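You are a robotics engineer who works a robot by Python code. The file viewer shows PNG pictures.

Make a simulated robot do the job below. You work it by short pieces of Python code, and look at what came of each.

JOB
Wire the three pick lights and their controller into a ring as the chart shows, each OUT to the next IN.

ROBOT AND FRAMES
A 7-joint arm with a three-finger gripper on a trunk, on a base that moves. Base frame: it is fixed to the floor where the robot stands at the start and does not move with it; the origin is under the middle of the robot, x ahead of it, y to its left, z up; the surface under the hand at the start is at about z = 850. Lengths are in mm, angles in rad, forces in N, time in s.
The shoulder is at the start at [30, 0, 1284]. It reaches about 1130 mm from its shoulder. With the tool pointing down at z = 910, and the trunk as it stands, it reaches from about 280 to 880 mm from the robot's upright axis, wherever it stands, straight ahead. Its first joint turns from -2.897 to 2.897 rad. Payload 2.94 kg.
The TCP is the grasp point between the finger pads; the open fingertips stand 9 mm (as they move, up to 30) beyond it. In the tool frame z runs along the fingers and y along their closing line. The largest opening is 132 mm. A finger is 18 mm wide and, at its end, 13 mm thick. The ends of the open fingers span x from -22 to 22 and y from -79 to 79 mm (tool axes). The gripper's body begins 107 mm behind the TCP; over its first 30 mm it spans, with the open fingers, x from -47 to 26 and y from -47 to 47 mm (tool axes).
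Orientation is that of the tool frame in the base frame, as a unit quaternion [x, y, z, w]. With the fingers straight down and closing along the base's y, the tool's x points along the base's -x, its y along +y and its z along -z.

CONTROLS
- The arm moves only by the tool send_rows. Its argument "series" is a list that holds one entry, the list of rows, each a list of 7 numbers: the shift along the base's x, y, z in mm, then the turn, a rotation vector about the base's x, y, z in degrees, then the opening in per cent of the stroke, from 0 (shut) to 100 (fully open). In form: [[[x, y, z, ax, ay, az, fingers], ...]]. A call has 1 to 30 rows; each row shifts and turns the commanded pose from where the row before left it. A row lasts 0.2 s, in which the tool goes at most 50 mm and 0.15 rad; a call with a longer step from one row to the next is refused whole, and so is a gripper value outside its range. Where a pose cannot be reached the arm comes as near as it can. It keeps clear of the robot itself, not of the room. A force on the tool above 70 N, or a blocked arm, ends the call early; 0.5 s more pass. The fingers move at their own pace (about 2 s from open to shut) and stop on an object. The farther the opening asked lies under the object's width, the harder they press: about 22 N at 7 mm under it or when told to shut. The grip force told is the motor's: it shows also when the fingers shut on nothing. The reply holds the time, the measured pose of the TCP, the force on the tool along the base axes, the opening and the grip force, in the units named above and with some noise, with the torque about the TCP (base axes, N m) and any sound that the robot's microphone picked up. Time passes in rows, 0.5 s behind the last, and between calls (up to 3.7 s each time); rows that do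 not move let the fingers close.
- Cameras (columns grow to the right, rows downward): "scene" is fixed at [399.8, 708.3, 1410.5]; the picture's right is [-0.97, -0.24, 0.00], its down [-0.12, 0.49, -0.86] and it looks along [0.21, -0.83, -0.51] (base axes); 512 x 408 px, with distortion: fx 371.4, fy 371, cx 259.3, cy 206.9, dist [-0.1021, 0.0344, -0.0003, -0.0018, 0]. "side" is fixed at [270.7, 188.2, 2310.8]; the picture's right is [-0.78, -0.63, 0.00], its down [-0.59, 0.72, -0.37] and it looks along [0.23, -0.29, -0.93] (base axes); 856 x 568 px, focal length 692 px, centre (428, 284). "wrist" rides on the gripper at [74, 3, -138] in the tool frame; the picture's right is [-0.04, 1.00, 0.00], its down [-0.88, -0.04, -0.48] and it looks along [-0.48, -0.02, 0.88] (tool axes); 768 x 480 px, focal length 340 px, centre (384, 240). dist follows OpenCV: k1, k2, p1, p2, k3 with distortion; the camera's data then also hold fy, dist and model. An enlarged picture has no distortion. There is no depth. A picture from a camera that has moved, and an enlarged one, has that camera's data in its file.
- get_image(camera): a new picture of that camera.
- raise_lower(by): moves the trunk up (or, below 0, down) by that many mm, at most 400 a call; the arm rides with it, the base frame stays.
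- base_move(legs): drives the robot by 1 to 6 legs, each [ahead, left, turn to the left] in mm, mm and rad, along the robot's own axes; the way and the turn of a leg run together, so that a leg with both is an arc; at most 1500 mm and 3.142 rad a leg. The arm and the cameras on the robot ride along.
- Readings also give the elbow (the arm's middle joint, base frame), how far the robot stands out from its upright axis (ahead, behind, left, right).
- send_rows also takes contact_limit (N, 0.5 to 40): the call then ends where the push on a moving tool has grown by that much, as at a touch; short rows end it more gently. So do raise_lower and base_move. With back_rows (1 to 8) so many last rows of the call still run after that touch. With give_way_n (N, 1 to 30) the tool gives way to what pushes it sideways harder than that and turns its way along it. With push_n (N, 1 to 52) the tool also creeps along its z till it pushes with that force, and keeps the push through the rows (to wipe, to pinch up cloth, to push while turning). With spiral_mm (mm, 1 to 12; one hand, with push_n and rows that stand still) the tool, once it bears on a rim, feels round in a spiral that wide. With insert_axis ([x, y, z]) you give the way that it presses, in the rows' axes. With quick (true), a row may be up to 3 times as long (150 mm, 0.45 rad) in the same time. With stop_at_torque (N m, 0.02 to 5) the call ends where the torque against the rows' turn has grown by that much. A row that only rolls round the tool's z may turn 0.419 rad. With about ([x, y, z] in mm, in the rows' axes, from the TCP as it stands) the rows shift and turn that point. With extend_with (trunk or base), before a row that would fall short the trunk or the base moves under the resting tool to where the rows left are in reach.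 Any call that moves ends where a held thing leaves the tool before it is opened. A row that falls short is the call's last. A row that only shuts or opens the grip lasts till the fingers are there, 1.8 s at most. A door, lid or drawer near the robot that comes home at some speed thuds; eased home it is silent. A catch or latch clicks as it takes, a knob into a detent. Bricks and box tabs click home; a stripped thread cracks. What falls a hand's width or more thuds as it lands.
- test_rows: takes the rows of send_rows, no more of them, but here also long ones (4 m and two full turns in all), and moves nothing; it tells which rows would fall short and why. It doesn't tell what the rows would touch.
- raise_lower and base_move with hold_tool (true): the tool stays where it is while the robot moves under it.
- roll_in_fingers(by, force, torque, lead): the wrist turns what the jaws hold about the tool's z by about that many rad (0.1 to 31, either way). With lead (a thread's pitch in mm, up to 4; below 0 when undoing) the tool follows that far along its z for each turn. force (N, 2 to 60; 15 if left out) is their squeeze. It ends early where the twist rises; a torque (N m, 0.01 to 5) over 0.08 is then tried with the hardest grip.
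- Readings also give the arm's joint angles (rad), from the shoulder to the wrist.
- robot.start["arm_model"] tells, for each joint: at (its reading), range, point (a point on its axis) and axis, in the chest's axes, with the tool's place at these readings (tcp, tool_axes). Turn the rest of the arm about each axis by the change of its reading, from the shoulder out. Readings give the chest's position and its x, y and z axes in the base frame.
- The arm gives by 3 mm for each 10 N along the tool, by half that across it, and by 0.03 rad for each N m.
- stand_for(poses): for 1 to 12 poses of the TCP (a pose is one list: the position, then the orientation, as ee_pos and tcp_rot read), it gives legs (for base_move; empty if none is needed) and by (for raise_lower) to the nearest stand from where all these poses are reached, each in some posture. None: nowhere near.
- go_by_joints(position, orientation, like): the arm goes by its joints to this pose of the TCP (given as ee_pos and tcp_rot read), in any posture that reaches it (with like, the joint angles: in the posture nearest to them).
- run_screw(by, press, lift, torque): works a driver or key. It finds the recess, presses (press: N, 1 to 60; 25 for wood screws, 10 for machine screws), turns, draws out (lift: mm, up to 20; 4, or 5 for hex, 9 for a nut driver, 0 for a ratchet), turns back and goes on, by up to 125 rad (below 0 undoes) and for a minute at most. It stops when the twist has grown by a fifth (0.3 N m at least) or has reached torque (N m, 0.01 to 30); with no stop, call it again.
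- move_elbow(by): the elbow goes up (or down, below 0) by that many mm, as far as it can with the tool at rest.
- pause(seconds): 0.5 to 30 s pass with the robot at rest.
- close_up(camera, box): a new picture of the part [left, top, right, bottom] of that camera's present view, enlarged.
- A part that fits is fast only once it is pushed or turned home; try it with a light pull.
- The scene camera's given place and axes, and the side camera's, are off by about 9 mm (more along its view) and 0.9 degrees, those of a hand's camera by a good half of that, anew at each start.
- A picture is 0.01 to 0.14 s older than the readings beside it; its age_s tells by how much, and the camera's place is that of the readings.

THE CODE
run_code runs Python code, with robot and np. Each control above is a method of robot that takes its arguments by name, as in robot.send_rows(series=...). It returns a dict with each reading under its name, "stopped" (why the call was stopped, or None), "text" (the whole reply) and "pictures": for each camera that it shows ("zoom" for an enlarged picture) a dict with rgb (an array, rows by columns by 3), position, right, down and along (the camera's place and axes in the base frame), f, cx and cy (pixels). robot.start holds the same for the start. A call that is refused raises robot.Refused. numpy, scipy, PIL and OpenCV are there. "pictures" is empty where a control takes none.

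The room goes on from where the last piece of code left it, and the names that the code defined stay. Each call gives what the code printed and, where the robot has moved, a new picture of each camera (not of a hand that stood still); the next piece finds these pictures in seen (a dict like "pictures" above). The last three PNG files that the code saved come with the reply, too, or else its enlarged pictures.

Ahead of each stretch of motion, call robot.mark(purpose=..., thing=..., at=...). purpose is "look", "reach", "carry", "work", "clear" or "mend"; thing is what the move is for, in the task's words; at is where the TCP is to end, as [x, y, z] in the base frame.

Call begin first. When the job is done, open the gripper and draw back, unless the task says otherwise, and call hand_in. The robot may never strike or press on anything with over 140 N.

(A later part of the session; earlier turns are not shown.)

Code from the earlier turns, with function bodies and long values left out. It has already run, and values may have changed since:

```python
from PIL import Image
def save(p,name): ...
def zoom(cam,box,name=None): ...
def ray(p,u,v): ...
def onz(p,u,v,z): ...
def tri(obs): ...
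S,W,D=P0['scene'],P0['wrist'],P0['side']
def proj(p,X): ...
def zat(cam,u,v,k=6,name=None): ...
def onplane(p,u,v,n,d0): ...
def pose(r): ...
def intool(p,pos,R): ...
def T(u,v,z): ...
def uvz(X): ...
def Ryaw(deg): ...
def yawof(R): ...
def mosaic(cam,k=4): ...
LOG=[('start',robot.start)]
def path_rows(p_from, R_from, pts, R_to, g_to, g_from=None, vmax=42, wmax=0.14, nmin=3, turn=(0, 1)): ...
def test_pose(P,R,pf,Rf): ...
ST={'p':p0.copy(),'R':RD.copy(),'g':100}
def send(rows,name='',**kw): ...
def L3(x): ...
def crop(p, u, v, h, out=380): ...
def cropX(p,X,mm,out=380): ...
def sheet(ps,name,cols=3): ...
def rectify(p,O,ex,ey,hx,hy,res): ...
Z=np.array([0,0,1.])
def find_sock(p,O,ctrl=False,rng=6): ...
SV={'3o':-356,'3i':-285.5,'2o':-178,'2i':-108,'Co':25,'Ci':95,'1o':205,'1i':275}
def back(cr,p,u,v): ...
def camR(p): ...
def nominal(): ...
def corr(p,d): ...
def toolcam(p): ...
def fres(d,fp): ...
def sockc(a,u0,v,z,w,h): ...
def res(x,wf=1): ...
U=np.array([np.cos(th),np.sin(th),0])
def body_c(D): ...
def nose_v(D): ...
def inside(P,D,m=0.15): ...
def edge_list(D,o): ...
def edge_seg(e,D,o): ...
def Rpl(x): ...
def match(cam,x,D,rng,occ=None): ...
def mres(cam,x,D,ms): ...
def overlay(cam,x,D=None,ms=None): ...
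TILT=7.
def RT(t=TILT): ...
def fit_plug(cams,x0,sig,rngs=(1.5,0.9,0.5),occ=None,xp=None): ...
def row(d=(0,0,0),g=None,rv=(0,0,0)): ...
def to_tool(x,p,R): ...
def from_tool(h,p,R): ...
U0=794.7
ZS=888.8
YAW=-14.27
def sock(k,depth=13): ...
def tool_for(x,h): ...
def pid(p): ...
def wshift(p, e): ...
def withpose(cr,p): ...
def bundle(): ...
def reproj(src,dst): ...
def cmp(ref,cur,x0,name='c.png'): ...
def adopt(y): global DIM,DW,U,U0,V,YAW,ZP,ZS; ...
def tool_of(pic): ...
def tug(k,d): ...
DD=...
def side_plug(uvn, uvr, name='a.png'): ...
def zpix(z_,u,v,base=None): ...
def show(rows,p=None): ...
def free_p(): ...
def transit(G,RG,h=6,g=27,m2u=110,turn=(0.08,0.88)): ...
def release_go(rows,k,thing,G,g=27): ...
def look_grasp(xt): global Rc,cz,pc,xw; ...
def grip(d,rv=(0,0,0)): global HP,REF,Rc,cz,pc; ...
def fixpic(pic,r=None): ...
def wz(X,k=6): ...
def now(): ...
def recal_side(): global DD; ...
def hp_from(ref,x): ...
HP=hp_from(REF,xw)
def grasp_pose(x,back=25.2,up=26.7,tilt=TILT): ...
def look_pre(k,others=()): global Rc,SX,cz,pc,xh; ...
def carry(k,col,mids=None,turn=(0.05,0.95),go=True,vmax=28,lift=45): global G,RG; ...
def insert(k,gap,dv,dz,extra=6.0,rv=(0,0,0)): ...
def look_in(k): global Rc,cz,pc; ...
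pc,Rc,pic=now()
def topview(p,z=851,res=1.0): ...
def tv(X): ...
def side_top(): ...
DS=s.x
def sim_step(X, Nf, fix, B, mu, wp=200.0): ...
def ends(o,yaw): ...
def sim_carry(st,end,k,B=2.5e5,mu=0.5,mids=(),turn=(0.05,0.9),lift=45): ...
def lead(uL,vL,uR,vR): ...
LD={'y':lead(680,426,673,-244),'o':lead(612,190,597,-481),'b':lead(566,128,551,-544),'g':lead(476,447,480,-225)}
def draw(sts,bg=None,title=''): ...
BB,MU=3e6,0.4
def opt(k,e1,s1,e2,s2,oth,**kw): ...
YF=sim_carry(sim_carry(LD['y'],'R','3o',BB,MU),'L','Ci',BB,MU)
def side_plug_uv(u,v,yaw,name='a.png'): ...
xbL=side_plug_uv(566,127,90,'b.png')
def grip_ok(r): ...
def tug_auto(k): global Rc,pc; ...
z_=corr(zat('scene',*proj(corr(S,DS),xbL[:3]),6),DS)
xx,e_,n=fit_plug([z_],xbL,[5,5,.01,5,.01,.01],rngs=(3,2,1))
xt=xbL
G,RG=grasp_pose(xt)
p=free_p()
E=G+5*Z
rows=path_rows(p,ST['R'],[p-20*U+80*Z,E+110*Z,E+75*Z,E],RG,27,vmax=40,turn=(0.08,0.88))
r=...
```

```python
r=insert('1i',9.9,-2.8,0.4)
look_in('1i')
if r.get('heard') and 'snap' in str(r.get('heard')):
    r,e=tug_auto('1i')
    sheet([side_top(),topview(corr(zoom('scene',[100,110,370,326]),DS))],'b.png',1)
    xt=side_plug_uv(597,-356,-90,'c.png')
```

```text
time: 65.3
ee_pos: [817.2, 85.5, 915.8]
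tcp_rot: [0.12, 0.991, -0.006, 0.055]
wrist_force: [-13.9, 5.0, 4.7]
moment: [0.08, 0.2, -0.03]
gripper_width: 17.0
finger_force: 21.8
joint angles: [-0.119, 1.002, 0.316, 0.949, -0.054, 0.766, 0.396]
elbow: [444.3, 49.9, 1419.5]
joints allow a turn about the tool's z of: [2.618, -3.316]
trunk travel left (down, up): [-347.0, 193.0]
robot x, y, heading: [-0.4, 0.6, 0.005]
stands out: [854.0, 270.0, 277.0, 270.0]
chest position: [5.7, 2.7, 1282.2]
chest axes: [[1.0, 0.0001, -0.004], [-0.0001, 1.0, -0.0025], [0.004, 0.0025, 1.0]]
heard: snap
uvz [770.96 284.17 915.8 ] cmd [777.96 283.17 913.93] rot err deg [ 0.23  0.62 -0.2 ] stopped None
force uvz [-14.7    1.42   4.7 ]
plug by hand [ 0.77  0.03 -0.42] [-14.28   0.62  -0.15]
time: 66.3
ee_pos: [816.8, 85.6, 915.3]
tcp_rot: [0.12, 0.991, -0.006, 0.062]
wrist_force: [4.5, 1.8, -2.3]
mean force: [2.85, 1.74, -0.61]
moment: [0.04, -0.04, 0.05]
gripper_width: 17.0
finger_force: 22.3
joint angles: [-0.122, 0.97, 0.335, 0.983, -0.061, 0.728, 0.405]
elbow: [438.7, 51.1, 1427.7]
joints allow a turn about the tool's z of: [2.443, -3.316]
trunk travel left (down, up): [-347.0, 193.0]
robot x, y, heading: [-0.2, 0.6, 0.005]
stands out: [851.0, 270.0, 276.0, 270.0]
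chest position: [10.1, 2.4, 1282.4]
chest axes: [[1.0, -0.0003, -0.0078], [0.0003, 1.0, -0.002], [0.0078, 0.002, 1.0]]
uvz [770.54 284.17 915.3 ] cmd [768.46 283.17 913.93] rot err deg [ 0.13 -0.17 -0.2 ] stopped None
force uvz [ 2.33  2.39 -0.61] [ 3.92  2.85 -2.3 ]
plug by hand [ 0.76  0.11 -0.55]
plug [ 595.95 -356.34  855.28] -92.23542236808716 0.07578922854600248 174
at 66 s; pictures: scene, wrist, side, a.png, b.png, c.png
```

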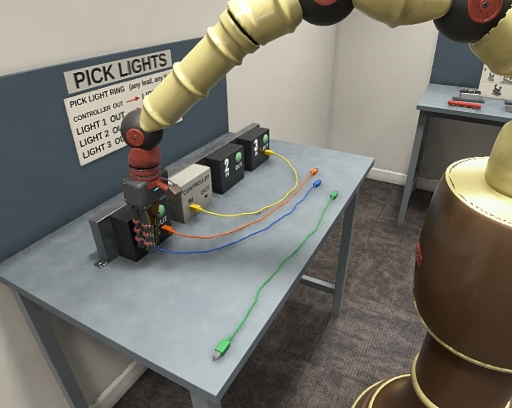

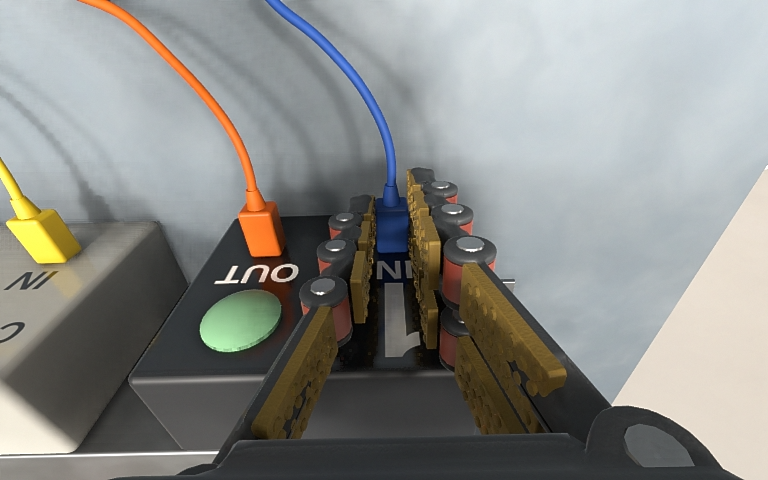

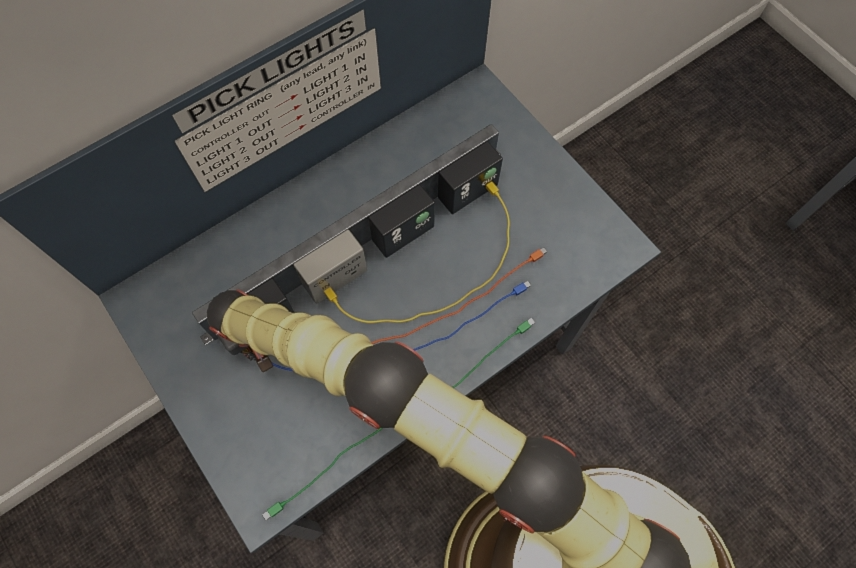

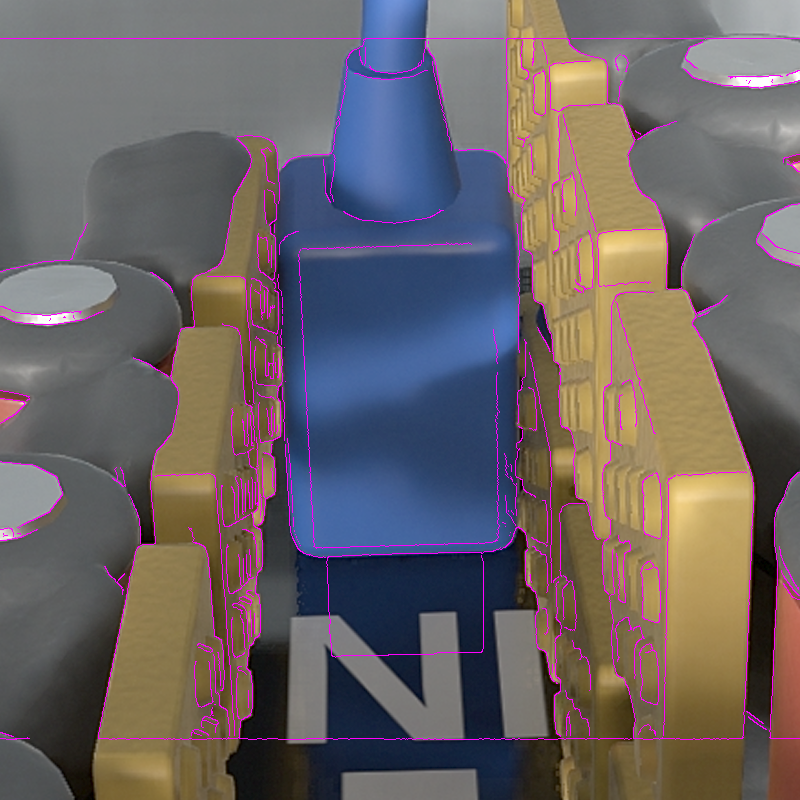

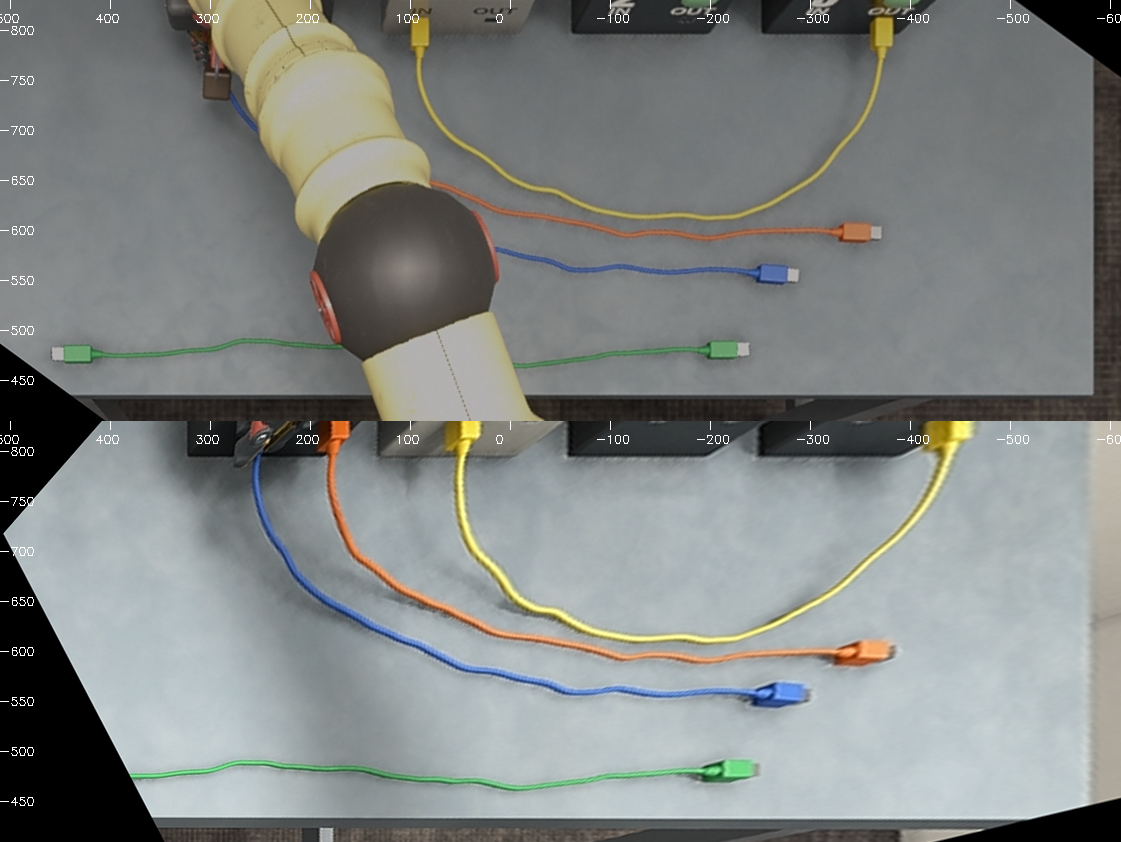

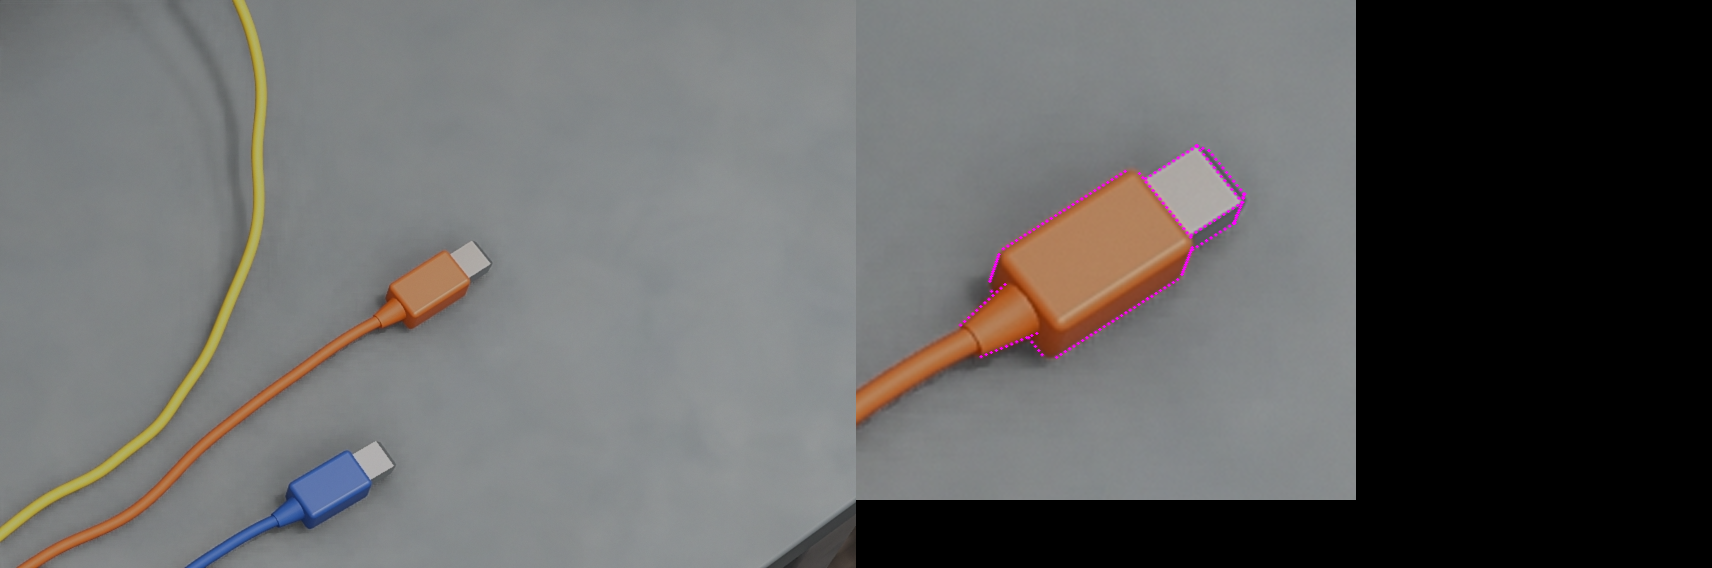

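```python
xoR=xt.copy()
xt=side_plug_uv(555,-274,-92)
G,RG=grasp_pose(xt)
rows=transit(G,RG,h=5,g=26);show(rows,free_p())
```

```text
plug [ 553.85 -273.73  855.28] -94.61420087362231 0.07305882491721827 170
[[ 766.  761.  749.  732.  712.  693.  675.  658.  643.  628.  615.  602.  590.  578.  568.  560.  556.  556.  555.  555.]
 [ 283.  281.  270.  249.  217.  178.  138.   98.   56.   15.  -27.  -69. -111. -153. -195. -229. -245. -248. -249. -249.]
 [ 920.  931.  947.  961.  972.  980.  985.  988.  990.  991.  990.  989.  985.  980.  969.  951.  926.  905.  891.  887.]
 [  -0.   -0.   -0.   -3.  -10.  -18.  -26.  -34.  -42.  -50.  -58.  -66.  -74.  -82.  -90.  -95.  -95.  -95.  -95.  -95.]]
at 66 s; pictures: a.png
```

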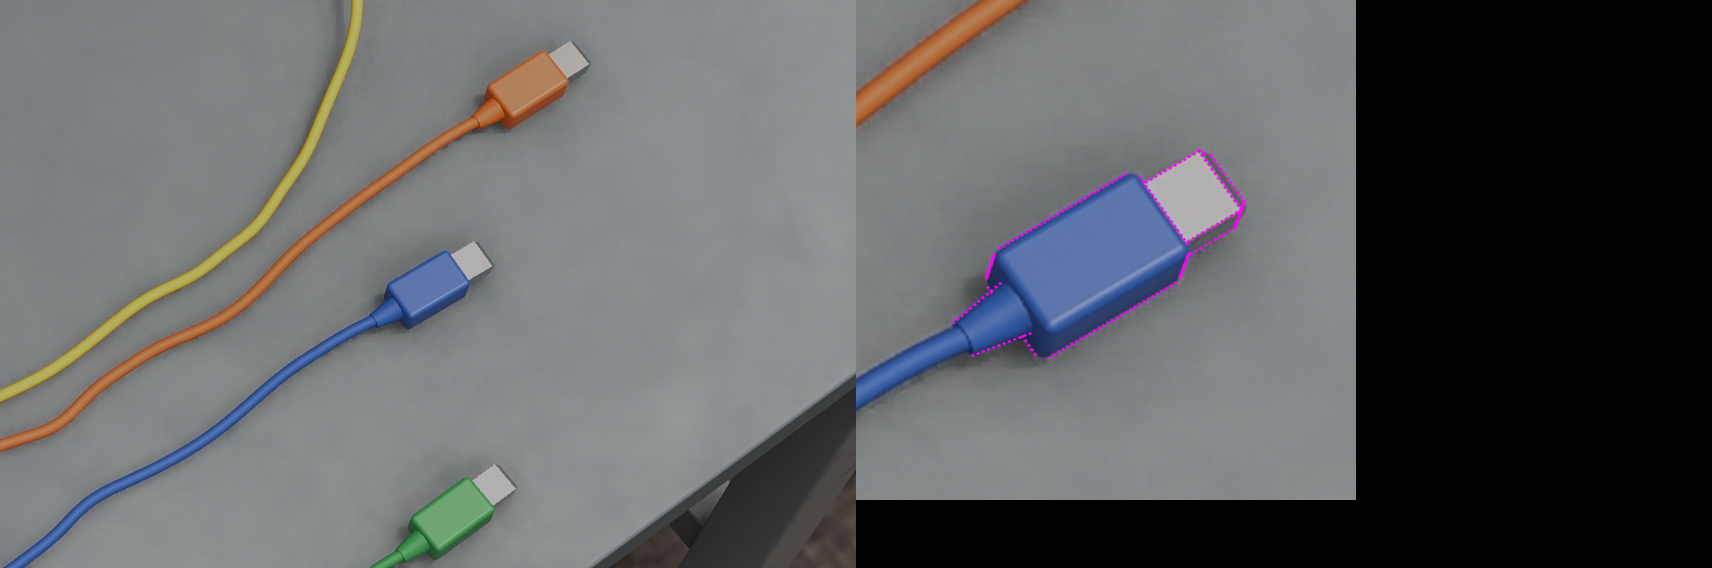

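```python
r=release_go(rows,'1i','blue lead, second plug',G,g=26)
look_grasp(xt)
# how far does the loop swing out on the way?
_step=sim_step;TR=[]
def sim_step(X,Nf,fix,B,mu,wp=200.):
    o=_step(X,Nf,fix,B,mu,WP);TR.append(o[0].copy());return o
WP=200.
bA=sim_carry(LD['b'],'L','1i',BB,MU);ims=[]
for mids,turn in(((),(0.05,0.9)),(([700,-200,45],),(0.05,0.9)),(([700,-200,45],),(0.1,0.95))):
    TR.clear();b=sim_carry(bA,'R','Co',BB,MU,mids=mids,turn=turn);print(min(t_[:,0].min() for t_ in TR),max(np.linalg.norm(t_[1]-t_[-2]) for t_ in TR))
    ims.append(draw([('y',YF),('g',LD['g'])]+[('b',{'X':t_}) for t_ in TR[::14]]))
sheet(ims[:2],'b.png',1)
```

```text
open 34.3 [0.4, -0.3, -0.1] None
time: 73.1
ee_pos: [479.1, -378.5, 888.3]
tcp_rot: [0.812, 0.581, -0.049, 0.036]
wrist_force: [0.0, -0.3, 0.1]
moment: [-0.01, 0.0, -0.02]
gripper_width: 34.3
finger_force: 0.2
joint angles: [0.649, 0.572, 0.658, 1.443, -0.272, 0.438, 1.497]
elbow: [304.0, -209.4, 1503.9]
joints allow a turn about the tool's z of: [1.571, -4.538]
trunk travel left (down, up): [-347.0, 193.0]
robot x, y, heading: [-0.4, 0.6, 0.005]
stands out: [551.0, 270.0, 270.0, 413.0]
chest position: [5.3, -2.1, 1282.5]
chest axes: [[1.0, 0.0, -0.0045], [0.0, 1.0, 0.0021], [0.0045, -0.0021, 1.0]]
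uvz [ 557.57 -248.82  888.3 ] cmd [ 556.48 -248.58  885.28] rot err deg [ 0.   -0.09  0.05] stopped None
wrist [ 2.03 -1.34 -0.  ] 0.13140283462247737 0.02462022662969703 163
free z [ 2.03 -1.4  -0.09] 0.05798888399118235
to go (plug axes) [ 1.11 -0.03 -6.32] by readings [-0.07 -2.1  -6.32] [0.03 0.09 0.1 ]
496.7650867147808 562.5948877619809
510.0850542657536 562.5948877619809
509.14158048997245 562.5948877619809
at 73 s; pictures: scene, wrist, side, a.png, b.png
```

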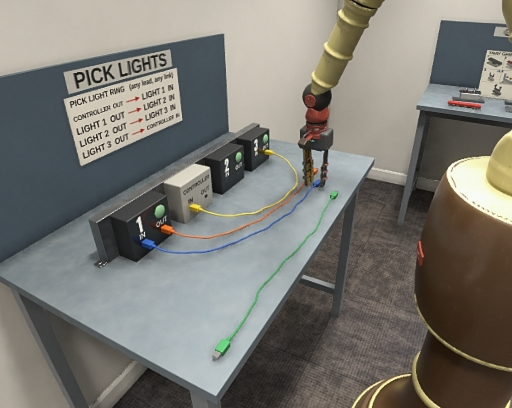

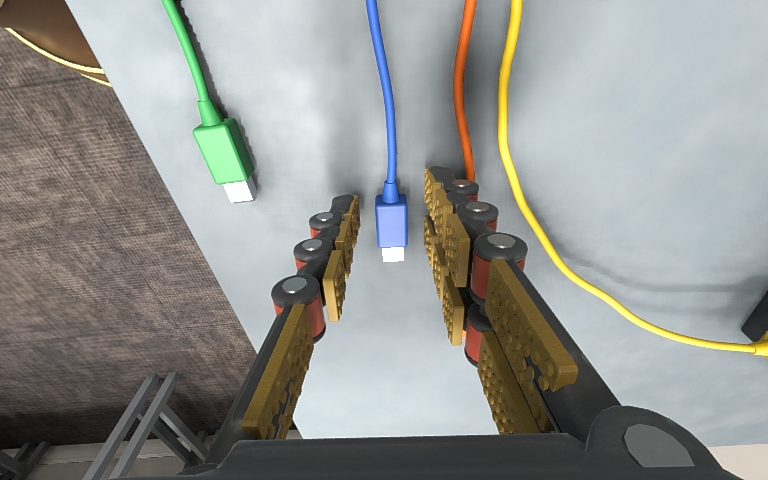

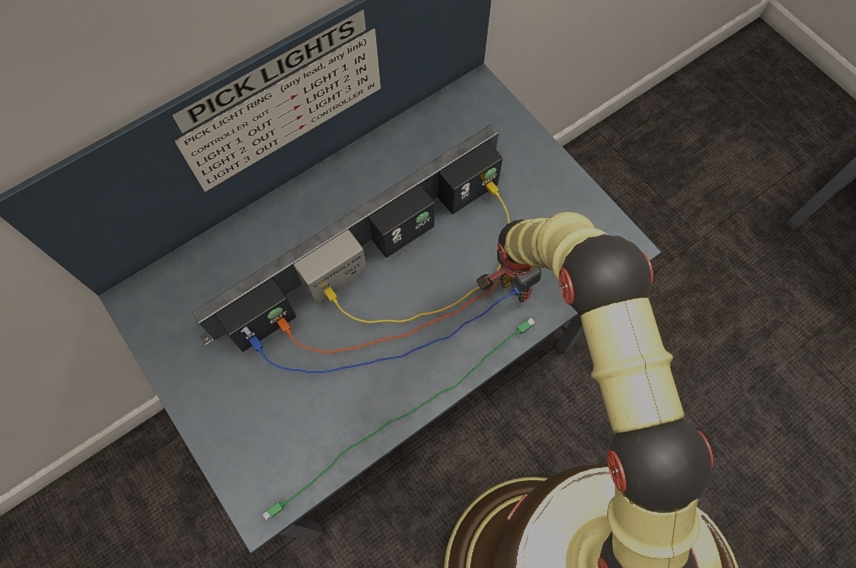

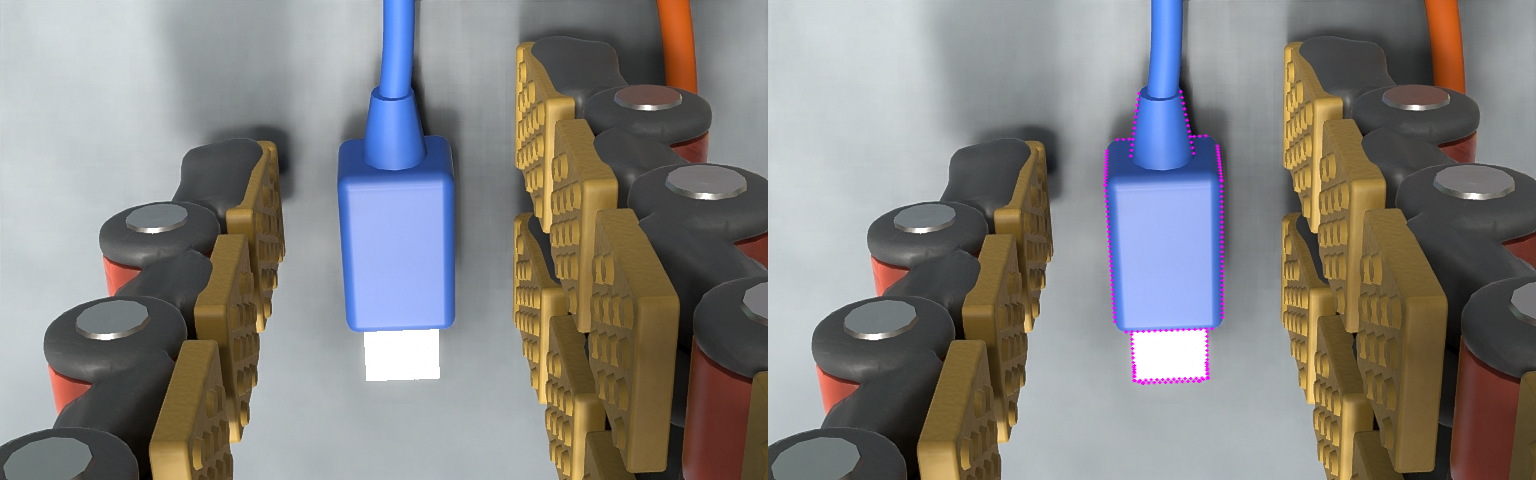

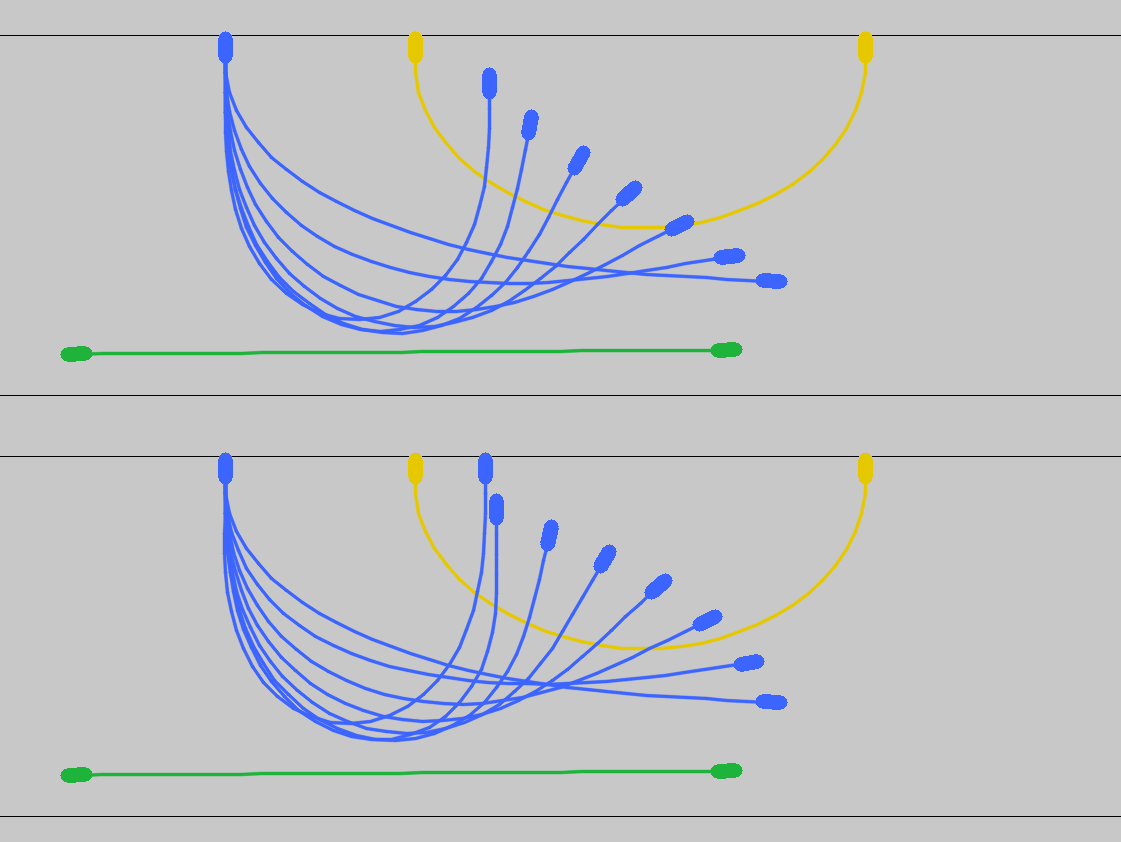

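```python
r=grip([1.0,0,-6.0])
Image.open('a.png').save('b.png')
if grip_ok(r):
    r=carry('Co','blue',mids=[T(700,-190,930)],turn=(0.06,0.9),lift=55,vmax=32)
    look_pre('Co',['2i'])
```

```text
time: 75.0
ee_pos: [477.2, -378.0, 882.1]
tcp_rot: [0.812, 0.581, -0.049, 0.035]
wrist_force: [0.0, 0.6, -0.1]
mean force: [0.32, 0.04, 0.12]
moment: [-0.01, 0.02, 0.0]
gripper_width: 17.5
finger_force: 21.7
joint angles: [0.653, 0.583, 0.66, 1.438, -0.274, 0.433, 1.496]
elbow: [305.7, -212.6, 1501.8]
joints allow a turn about the tool's z of: [1.571, -4.538]
trunk travel left (down, up): [-347.0, 193.0]
robot x, y, heading: [-0.4, 0.6, 0.005]
stands out: [550.0, 270.0, 270.0, 415.0]
chest position: [5.3, -2.2, 1282.5]
chest axes: [[1.0, 0.0, -0.0045], [0.0, 1.0, 0.0022], [0.0045, -0.0022, 1.0]]
uvz [ 555.61 -248.8   882.1 ] cmd [ 556.4  -249.58  879.28] rot err deg [ 0.09 -0.03  0.04] stopped None
fit [ 553.99 -273.44  855.28] -94.94035499800538 0.0660076496624251 162
free z [ 553.97 -273.67  854.96] 0.08905453719785597
in hand [-21.31   0.36  29.59] [-0.33 -0.13 -0.03] z cam/read 882.0999999999999 882.1
[[ 556.  558.  565.  579.  596.  613.  629.  644.  657.  668.  679.  689.  699.  709.  719.  729.  739.  747.  750.]
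 [-249. -248. -244. -235. -220. -202. -182. -161. -139. -117.  -94.  -71.  -47.  -24.   -2.   13.   22.   24.   24.]
 [ 885.  892.  903.  912.  918.  922.  924.  925.  925.  925.  925.  924.  922.  921.  919.  918.  916.  916.  915.]
 [   0.    0.    1.    7.   14.   22.   30.   38.   46.   54.   62.   70.   77.   85.   93.   95.   95.   95.   95.]]
time: 79.4
ee_pos: [733.8, -161.5, 914.4]
tcp_rot: [0.124, 0.99, -0.007, 0.063]
wrist_force: [0.1, 0.5, 0.1]
moment: [-0.02, 0.04, -0.01]
gripper_width: 17.5
finger_force: 22.4
joint angles: [0.227, 0.78, 0.463, 1.197, -0.002, 0.569, 0.023]
elbow: [402.4, -86.9, 1474.5]
joints allow a turn about the tool's z of: [2.967, -2.967]
trunk travel left (down, up): [-347.0, 193.0]
robot x, y, heading: [-0.4, 0.6, 0.005]
stands out: [768.0, 270.0, 272.0, 270.0]
chest position: [7.5, -0.2, 1282.5]
chest axes: [[1.0, 0.0, -0.0062], [0.0, 1.0, 0.0004], [0.0062, -0.0004, 1.0]]
uvz [750.97  24.24 914.4 ] cmd [750.49  23.43 912.63] rot err deg [ 0.03 -0.28 -0.34] stopped None
tip - socket [-6.55 -0.16 -0.4 ] ypr [-0.34 -0.38  0.06]
socket seen 0.75 [0.   0.5  0.95] w 12.8950918955867 12.910631726449244 h 8.920196062700708
2i 0.83 [0.   1.61 1.12]
at 79 s; pictures: scene, wrist, side, b.png, a.png
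```

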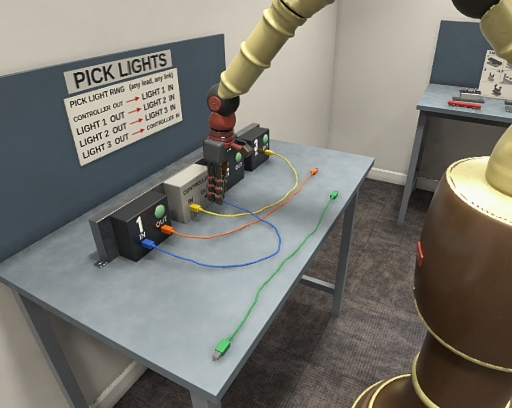

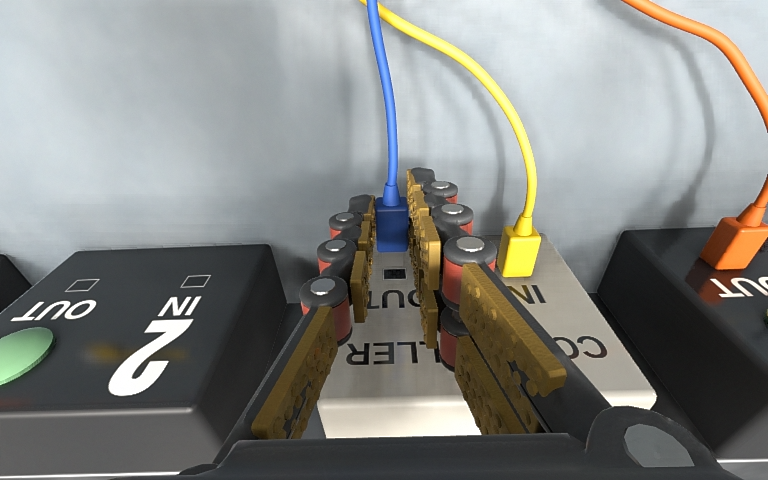

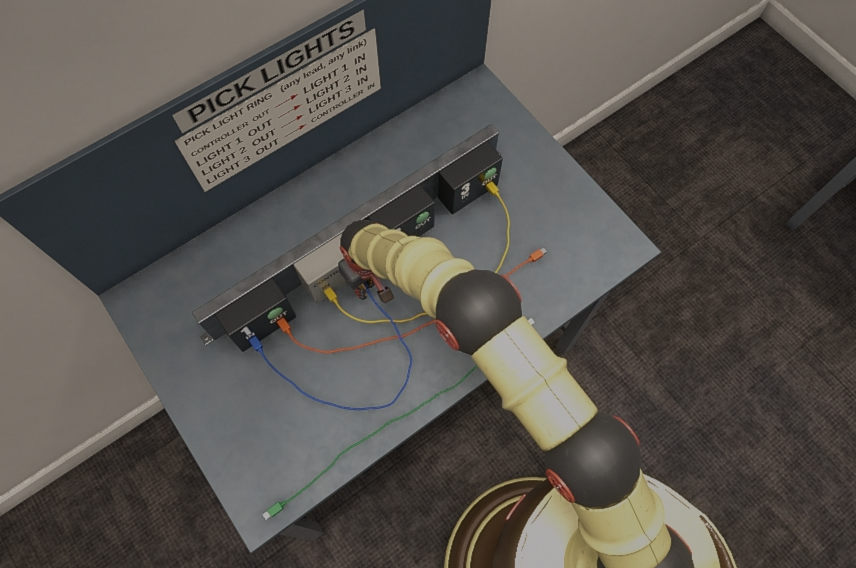

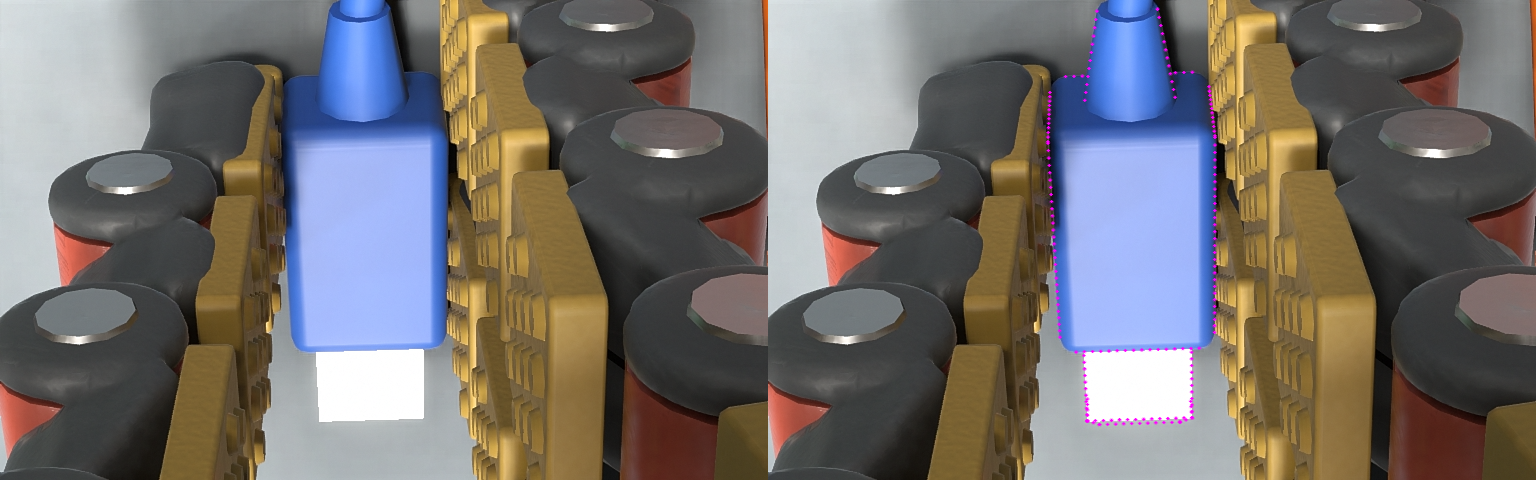

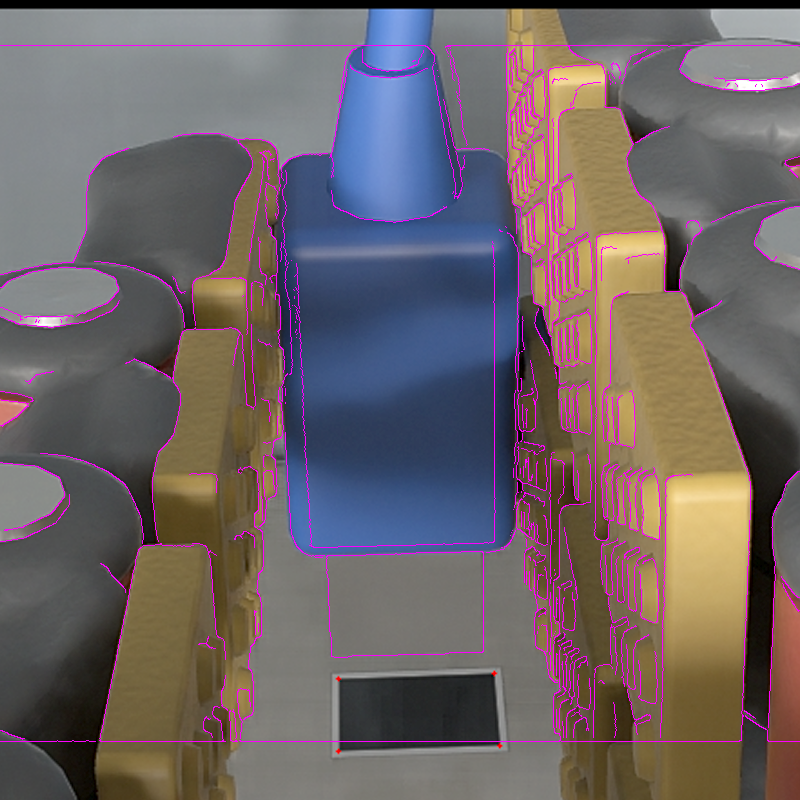

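```python
r=insert('Co',7.5,0.65,0.35)
look_in('Co')
if r.get('heard') and 'snap' in str(r.get('heard')):
    r,e=tug_auto('Co')
    sheet([side_top(),topview(corr(zoom('scene',[100,110,370,326]),DS))],'b.png',1)
    xt=side_plug_uv(596,-356,-92,'c.png')
```

```text
time: 82.0
ee_pos: [752.9, -165.9, 915.2]
tcp_rot: [0.124, 0.991, -0.007, 0.058]
wrist_force: [-10.5, 1.5, 4.8]
moment: [0.05, 0.1, -0.03]
gripper_width: 17.5
finger_force: 21.5
joint angles: [0.225, 0.846, 0.422, 1.119, -0.002, 0.634, 0.024]
elbow: [411.8, -85.6, 1456.6]
joints allow a turn about the tool's z of: [2.967, -2.967]
trunk travel left (down, up): [-347.0, 193.0]
robot x, y, heading: [-0.4, 0.6, 0.005]
stands out: [789.0, 270.0, 272.0, 270.0]
chest position: [5.6, 0.7, 1281.8]
chest axes: [[1.0, 0.0, -0.0045], [0.0, 1.0, 0.0], [0.0045, 0.0, 1.0]]
heard: snap
uvz [770.57  24.68 915.2 ] cmd [776.99  24.08 912.98] rot err deg [ 0.1   0.29 -0.33] stopped None
force uvz [-10.55  -1.13   4.8 ]
plug by hand [-0.22  0.32  0.07] [-14.58   0.19  -0.03]
time: 83.1
ee_pos: [752.6, -166.0, 915.0]
tcp_rot: [0.123, 0.99, -0.007, 0.062]
wrist_force: [4.1, 0.8, -1.6]
mean force: [2.21, 0.85, -0.67]
moment: [0.03, -0.05, 0.0]
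gripper_width: 17.5
finger_force: 21.8
joint angles: [0.227, 0.829, 0.433, 1.136, 0.002, 0.613, 0.019]
elbow: [410.4, -87.0, 1464.1]
joints allow a turn about the tool's z of: [2.967, -2.967]
trunk travel left (down, up): [-347.0, 193.0]
robot x, y, heading: [-0.2, 0.6, 0.005]
stands out: [788.0, 270.0, 272.0, 270.0]
chest position: [8.9, -1.5, 1283.2]
chest axes: [[1.0, 0.0001, -0.0072], [-0.0001, 1.0, 0.0004], [0.0072, -0.0004, 1.0]]
uvz [770.3  24.5 915. ] cmd [769.57  24.08 912.98] rot err deg [ 0.04 -0.17 -0.23] stopped None
force uvz [ 1.93  1.37 -0.67] [ 3.78  1.79 -1.6 ]
plug by hand [-0.28  0.23  0.06]
plug [ 595.96 -356.33  855.28] -92.25262569934088 0.07298320076913621 173
at 83 s; pictures: scene, wrist, side, a.png, b.png, c.png
```

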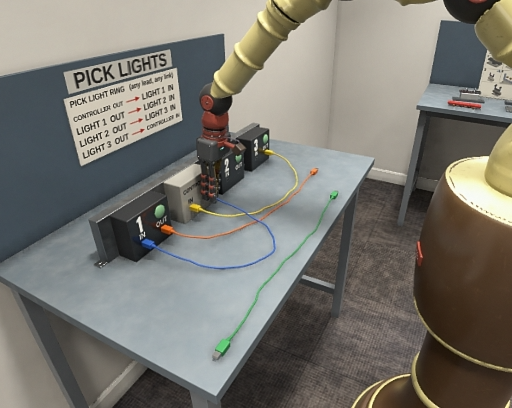

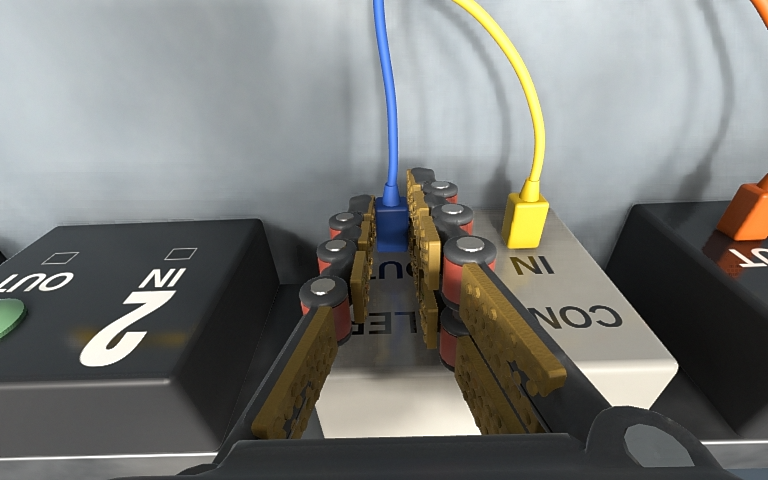

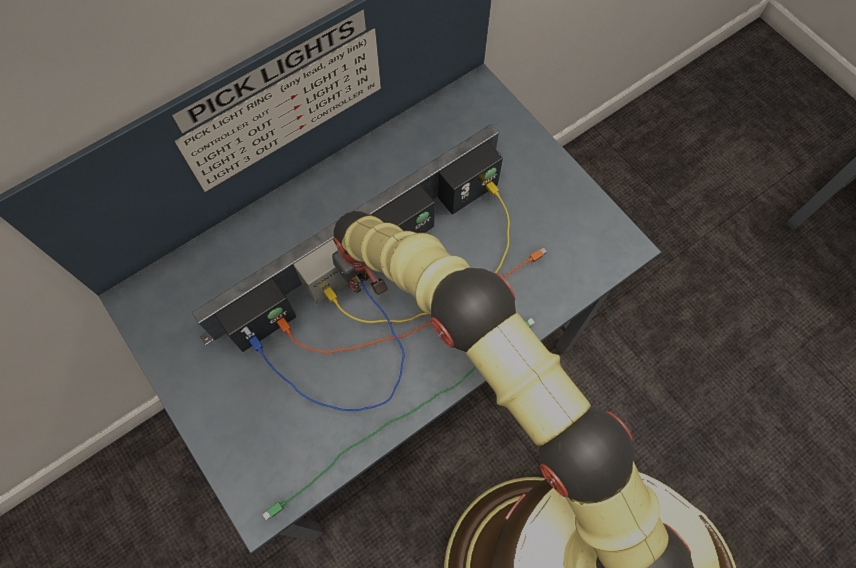

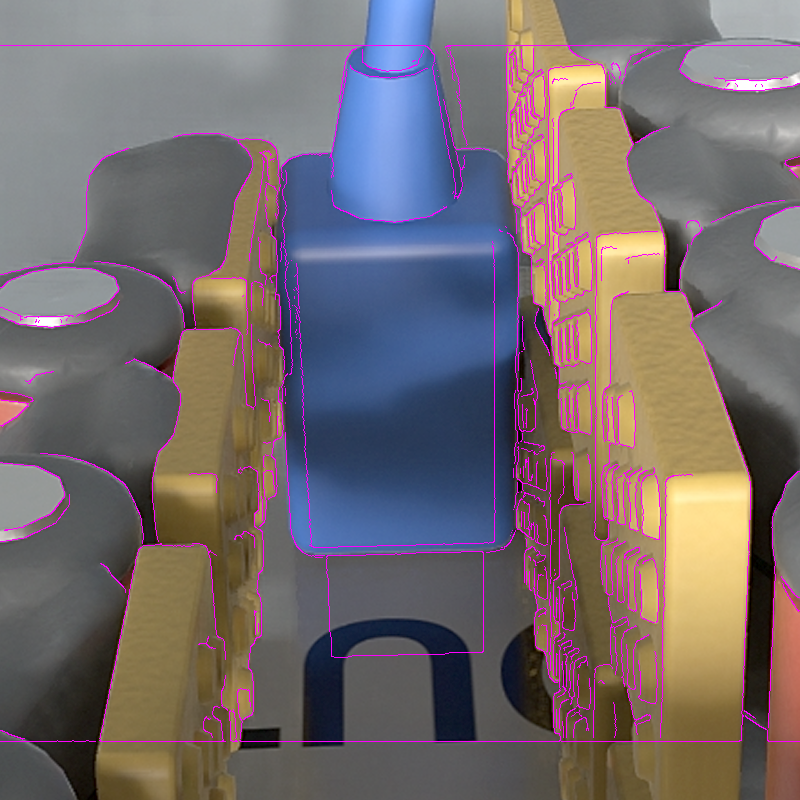

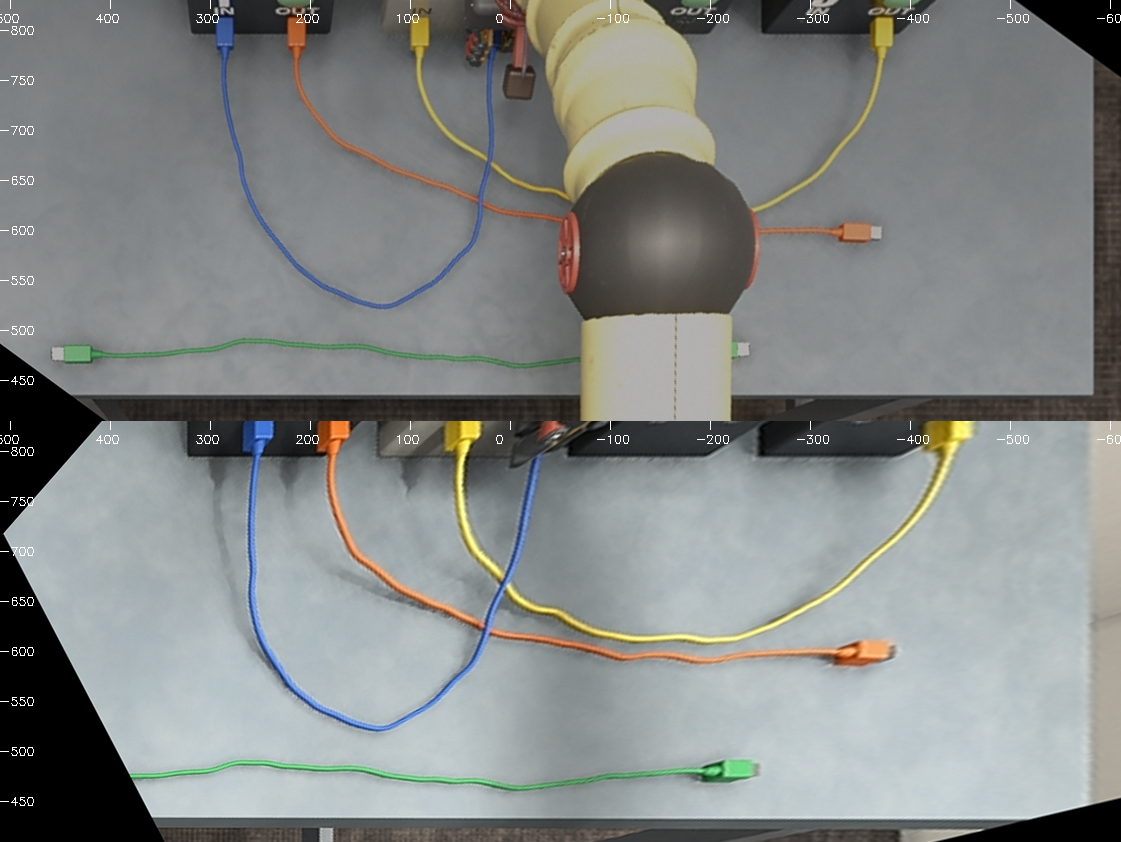

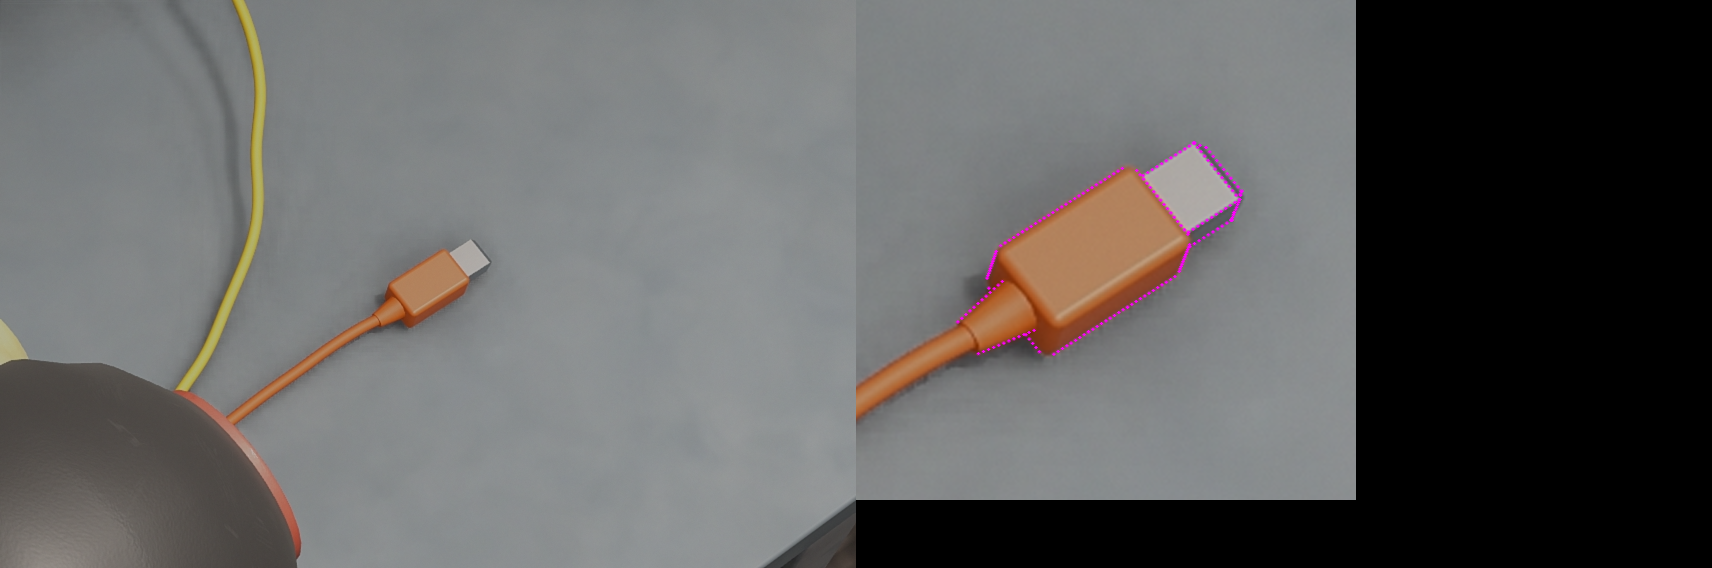

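```python
def grasp_pose(x,back=25.7,up=26.9,tilt=TILT):
    Rp=Rpl(np.r_[x[:4],0,0]);return x[:3]+Rp@[-back,-0.4,up],Rp@RT(tilt)
G,RG=grasp_pose(xt)
rows=transit(G,RG,h=4.5,g=27,m2u=80);show(rows,free_p())
r=release_go(rows,'Co','orange lead, second plug',G,g=27)
look_grasp(xt)
def check_seats(ks,name='b.png'):
    ims=[]
    for k in ks:
        x0=sock(k);z_=corr(zat('side',*proj(corr(D,DD),x0[:3]),6),DD);cr=cropX(z_,x0[:3]-10*U,32,400)
        x,e,n=fit_plug([cr],x0,[3,3,.01,3,.01,.01],rngs=(1.5,1,0.6),occ=lambda P:P@U>U0-4)
        print(k,uvz(x[:3]-x0[:3]),round(x[3]-YAW,2),round(e,2),n);ims.append(cr)
    sheet(ims,name,4)
check_seats(['1i','1o','Ci','Co','3o'])
```

```text
[[ 768.  764.  756.  744.  728.  711.  695.  681.  668.  655.  643.  632.  621.  612.  603.  598.  597.  597.  597.  597.]
 [  24.   23.   19.    7.  -14.  -40.  -68.  -98. -127. -157. -188. -219. -249. -279. -307. -325. -330. -331. -331. -331.]
 [ 918.  927.  941.  956.  968.  977.  983.  987.  989.  990.  989.  987.  983.  975.  961.  938.  916.  900.  890.  887.]
 [  -0.   -0.   -0.   -3.  -10.  -18.  -25.  -33.  -41.  -49.  -56.  -64.  -72.  -79.  -87.  -93.  -93.  -93.  -93.  -93.]]
open 35.1 [-0.4, 0.6, 0.3] None
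time: 88.9
ee_pos: [496.9, -467.2, 887.3]
tcp_rot: [0.8, 0.597, -0.051, 0.037]
wrist_force: [1.0, 0.0, -0.2]
moment: [0.02, 0.0, 0.03]
gripper_width: 35.1
finger_force: 0.0
joint angles: [0.742, 0.719, 0.562, 1.265, -0.218, 0.546, 1.302]
elbow: [306.9, -252.0, 1476.4]
joints allow a turn about the tool's z of: [1.745, -4.189]
trunk travel left (down, up): [-347.0, 193.0]
robot x, y, heading: [-0.4, 0.6, 0.005]
stands out: [573.0, 270.0, 270.0, 502.0]
chest position: [5.1, -2.8, 1282.7]
chest axes: [[1.0, 0.0, -0.0047], [0.0, 1.0, 0.003], [0.0047, -0.003, 1.0]]
uvz [ 596.67 -330.4   887.3 ] cmd [ 597.57 -330.63  884.98] rot err deg [-0.19  0.16 -0.03] stopped None
wrist [ 1.66 -0.14  0.  ] 0.18249065603106374 0.05946349658893829 163
free z [ 1.66 -0.09  0.07] 0.05942134716859965
to go (plug axes) [ 0.31  1.49 -5.12] by readings [ 0.23 -0.09 -5.12] [ 0.18 -0.1   0.12]
1i [ 0.12 -0.01 -0.  ] 0.44 0.07 80
1o [ 0.24 -0.03 -0.  ] 0.27 0.06 81
Ci [0.39 0.25 0.  ] 0.21 0.07 81
Co [-0.22 -0.03 -0.  ] -0.24 0.07 59
3o [ 0.19 -0.02  0.  ] -0.48 0.08 81
at 89 s; pictures: scene, wrist, side, a.png, b.png
```

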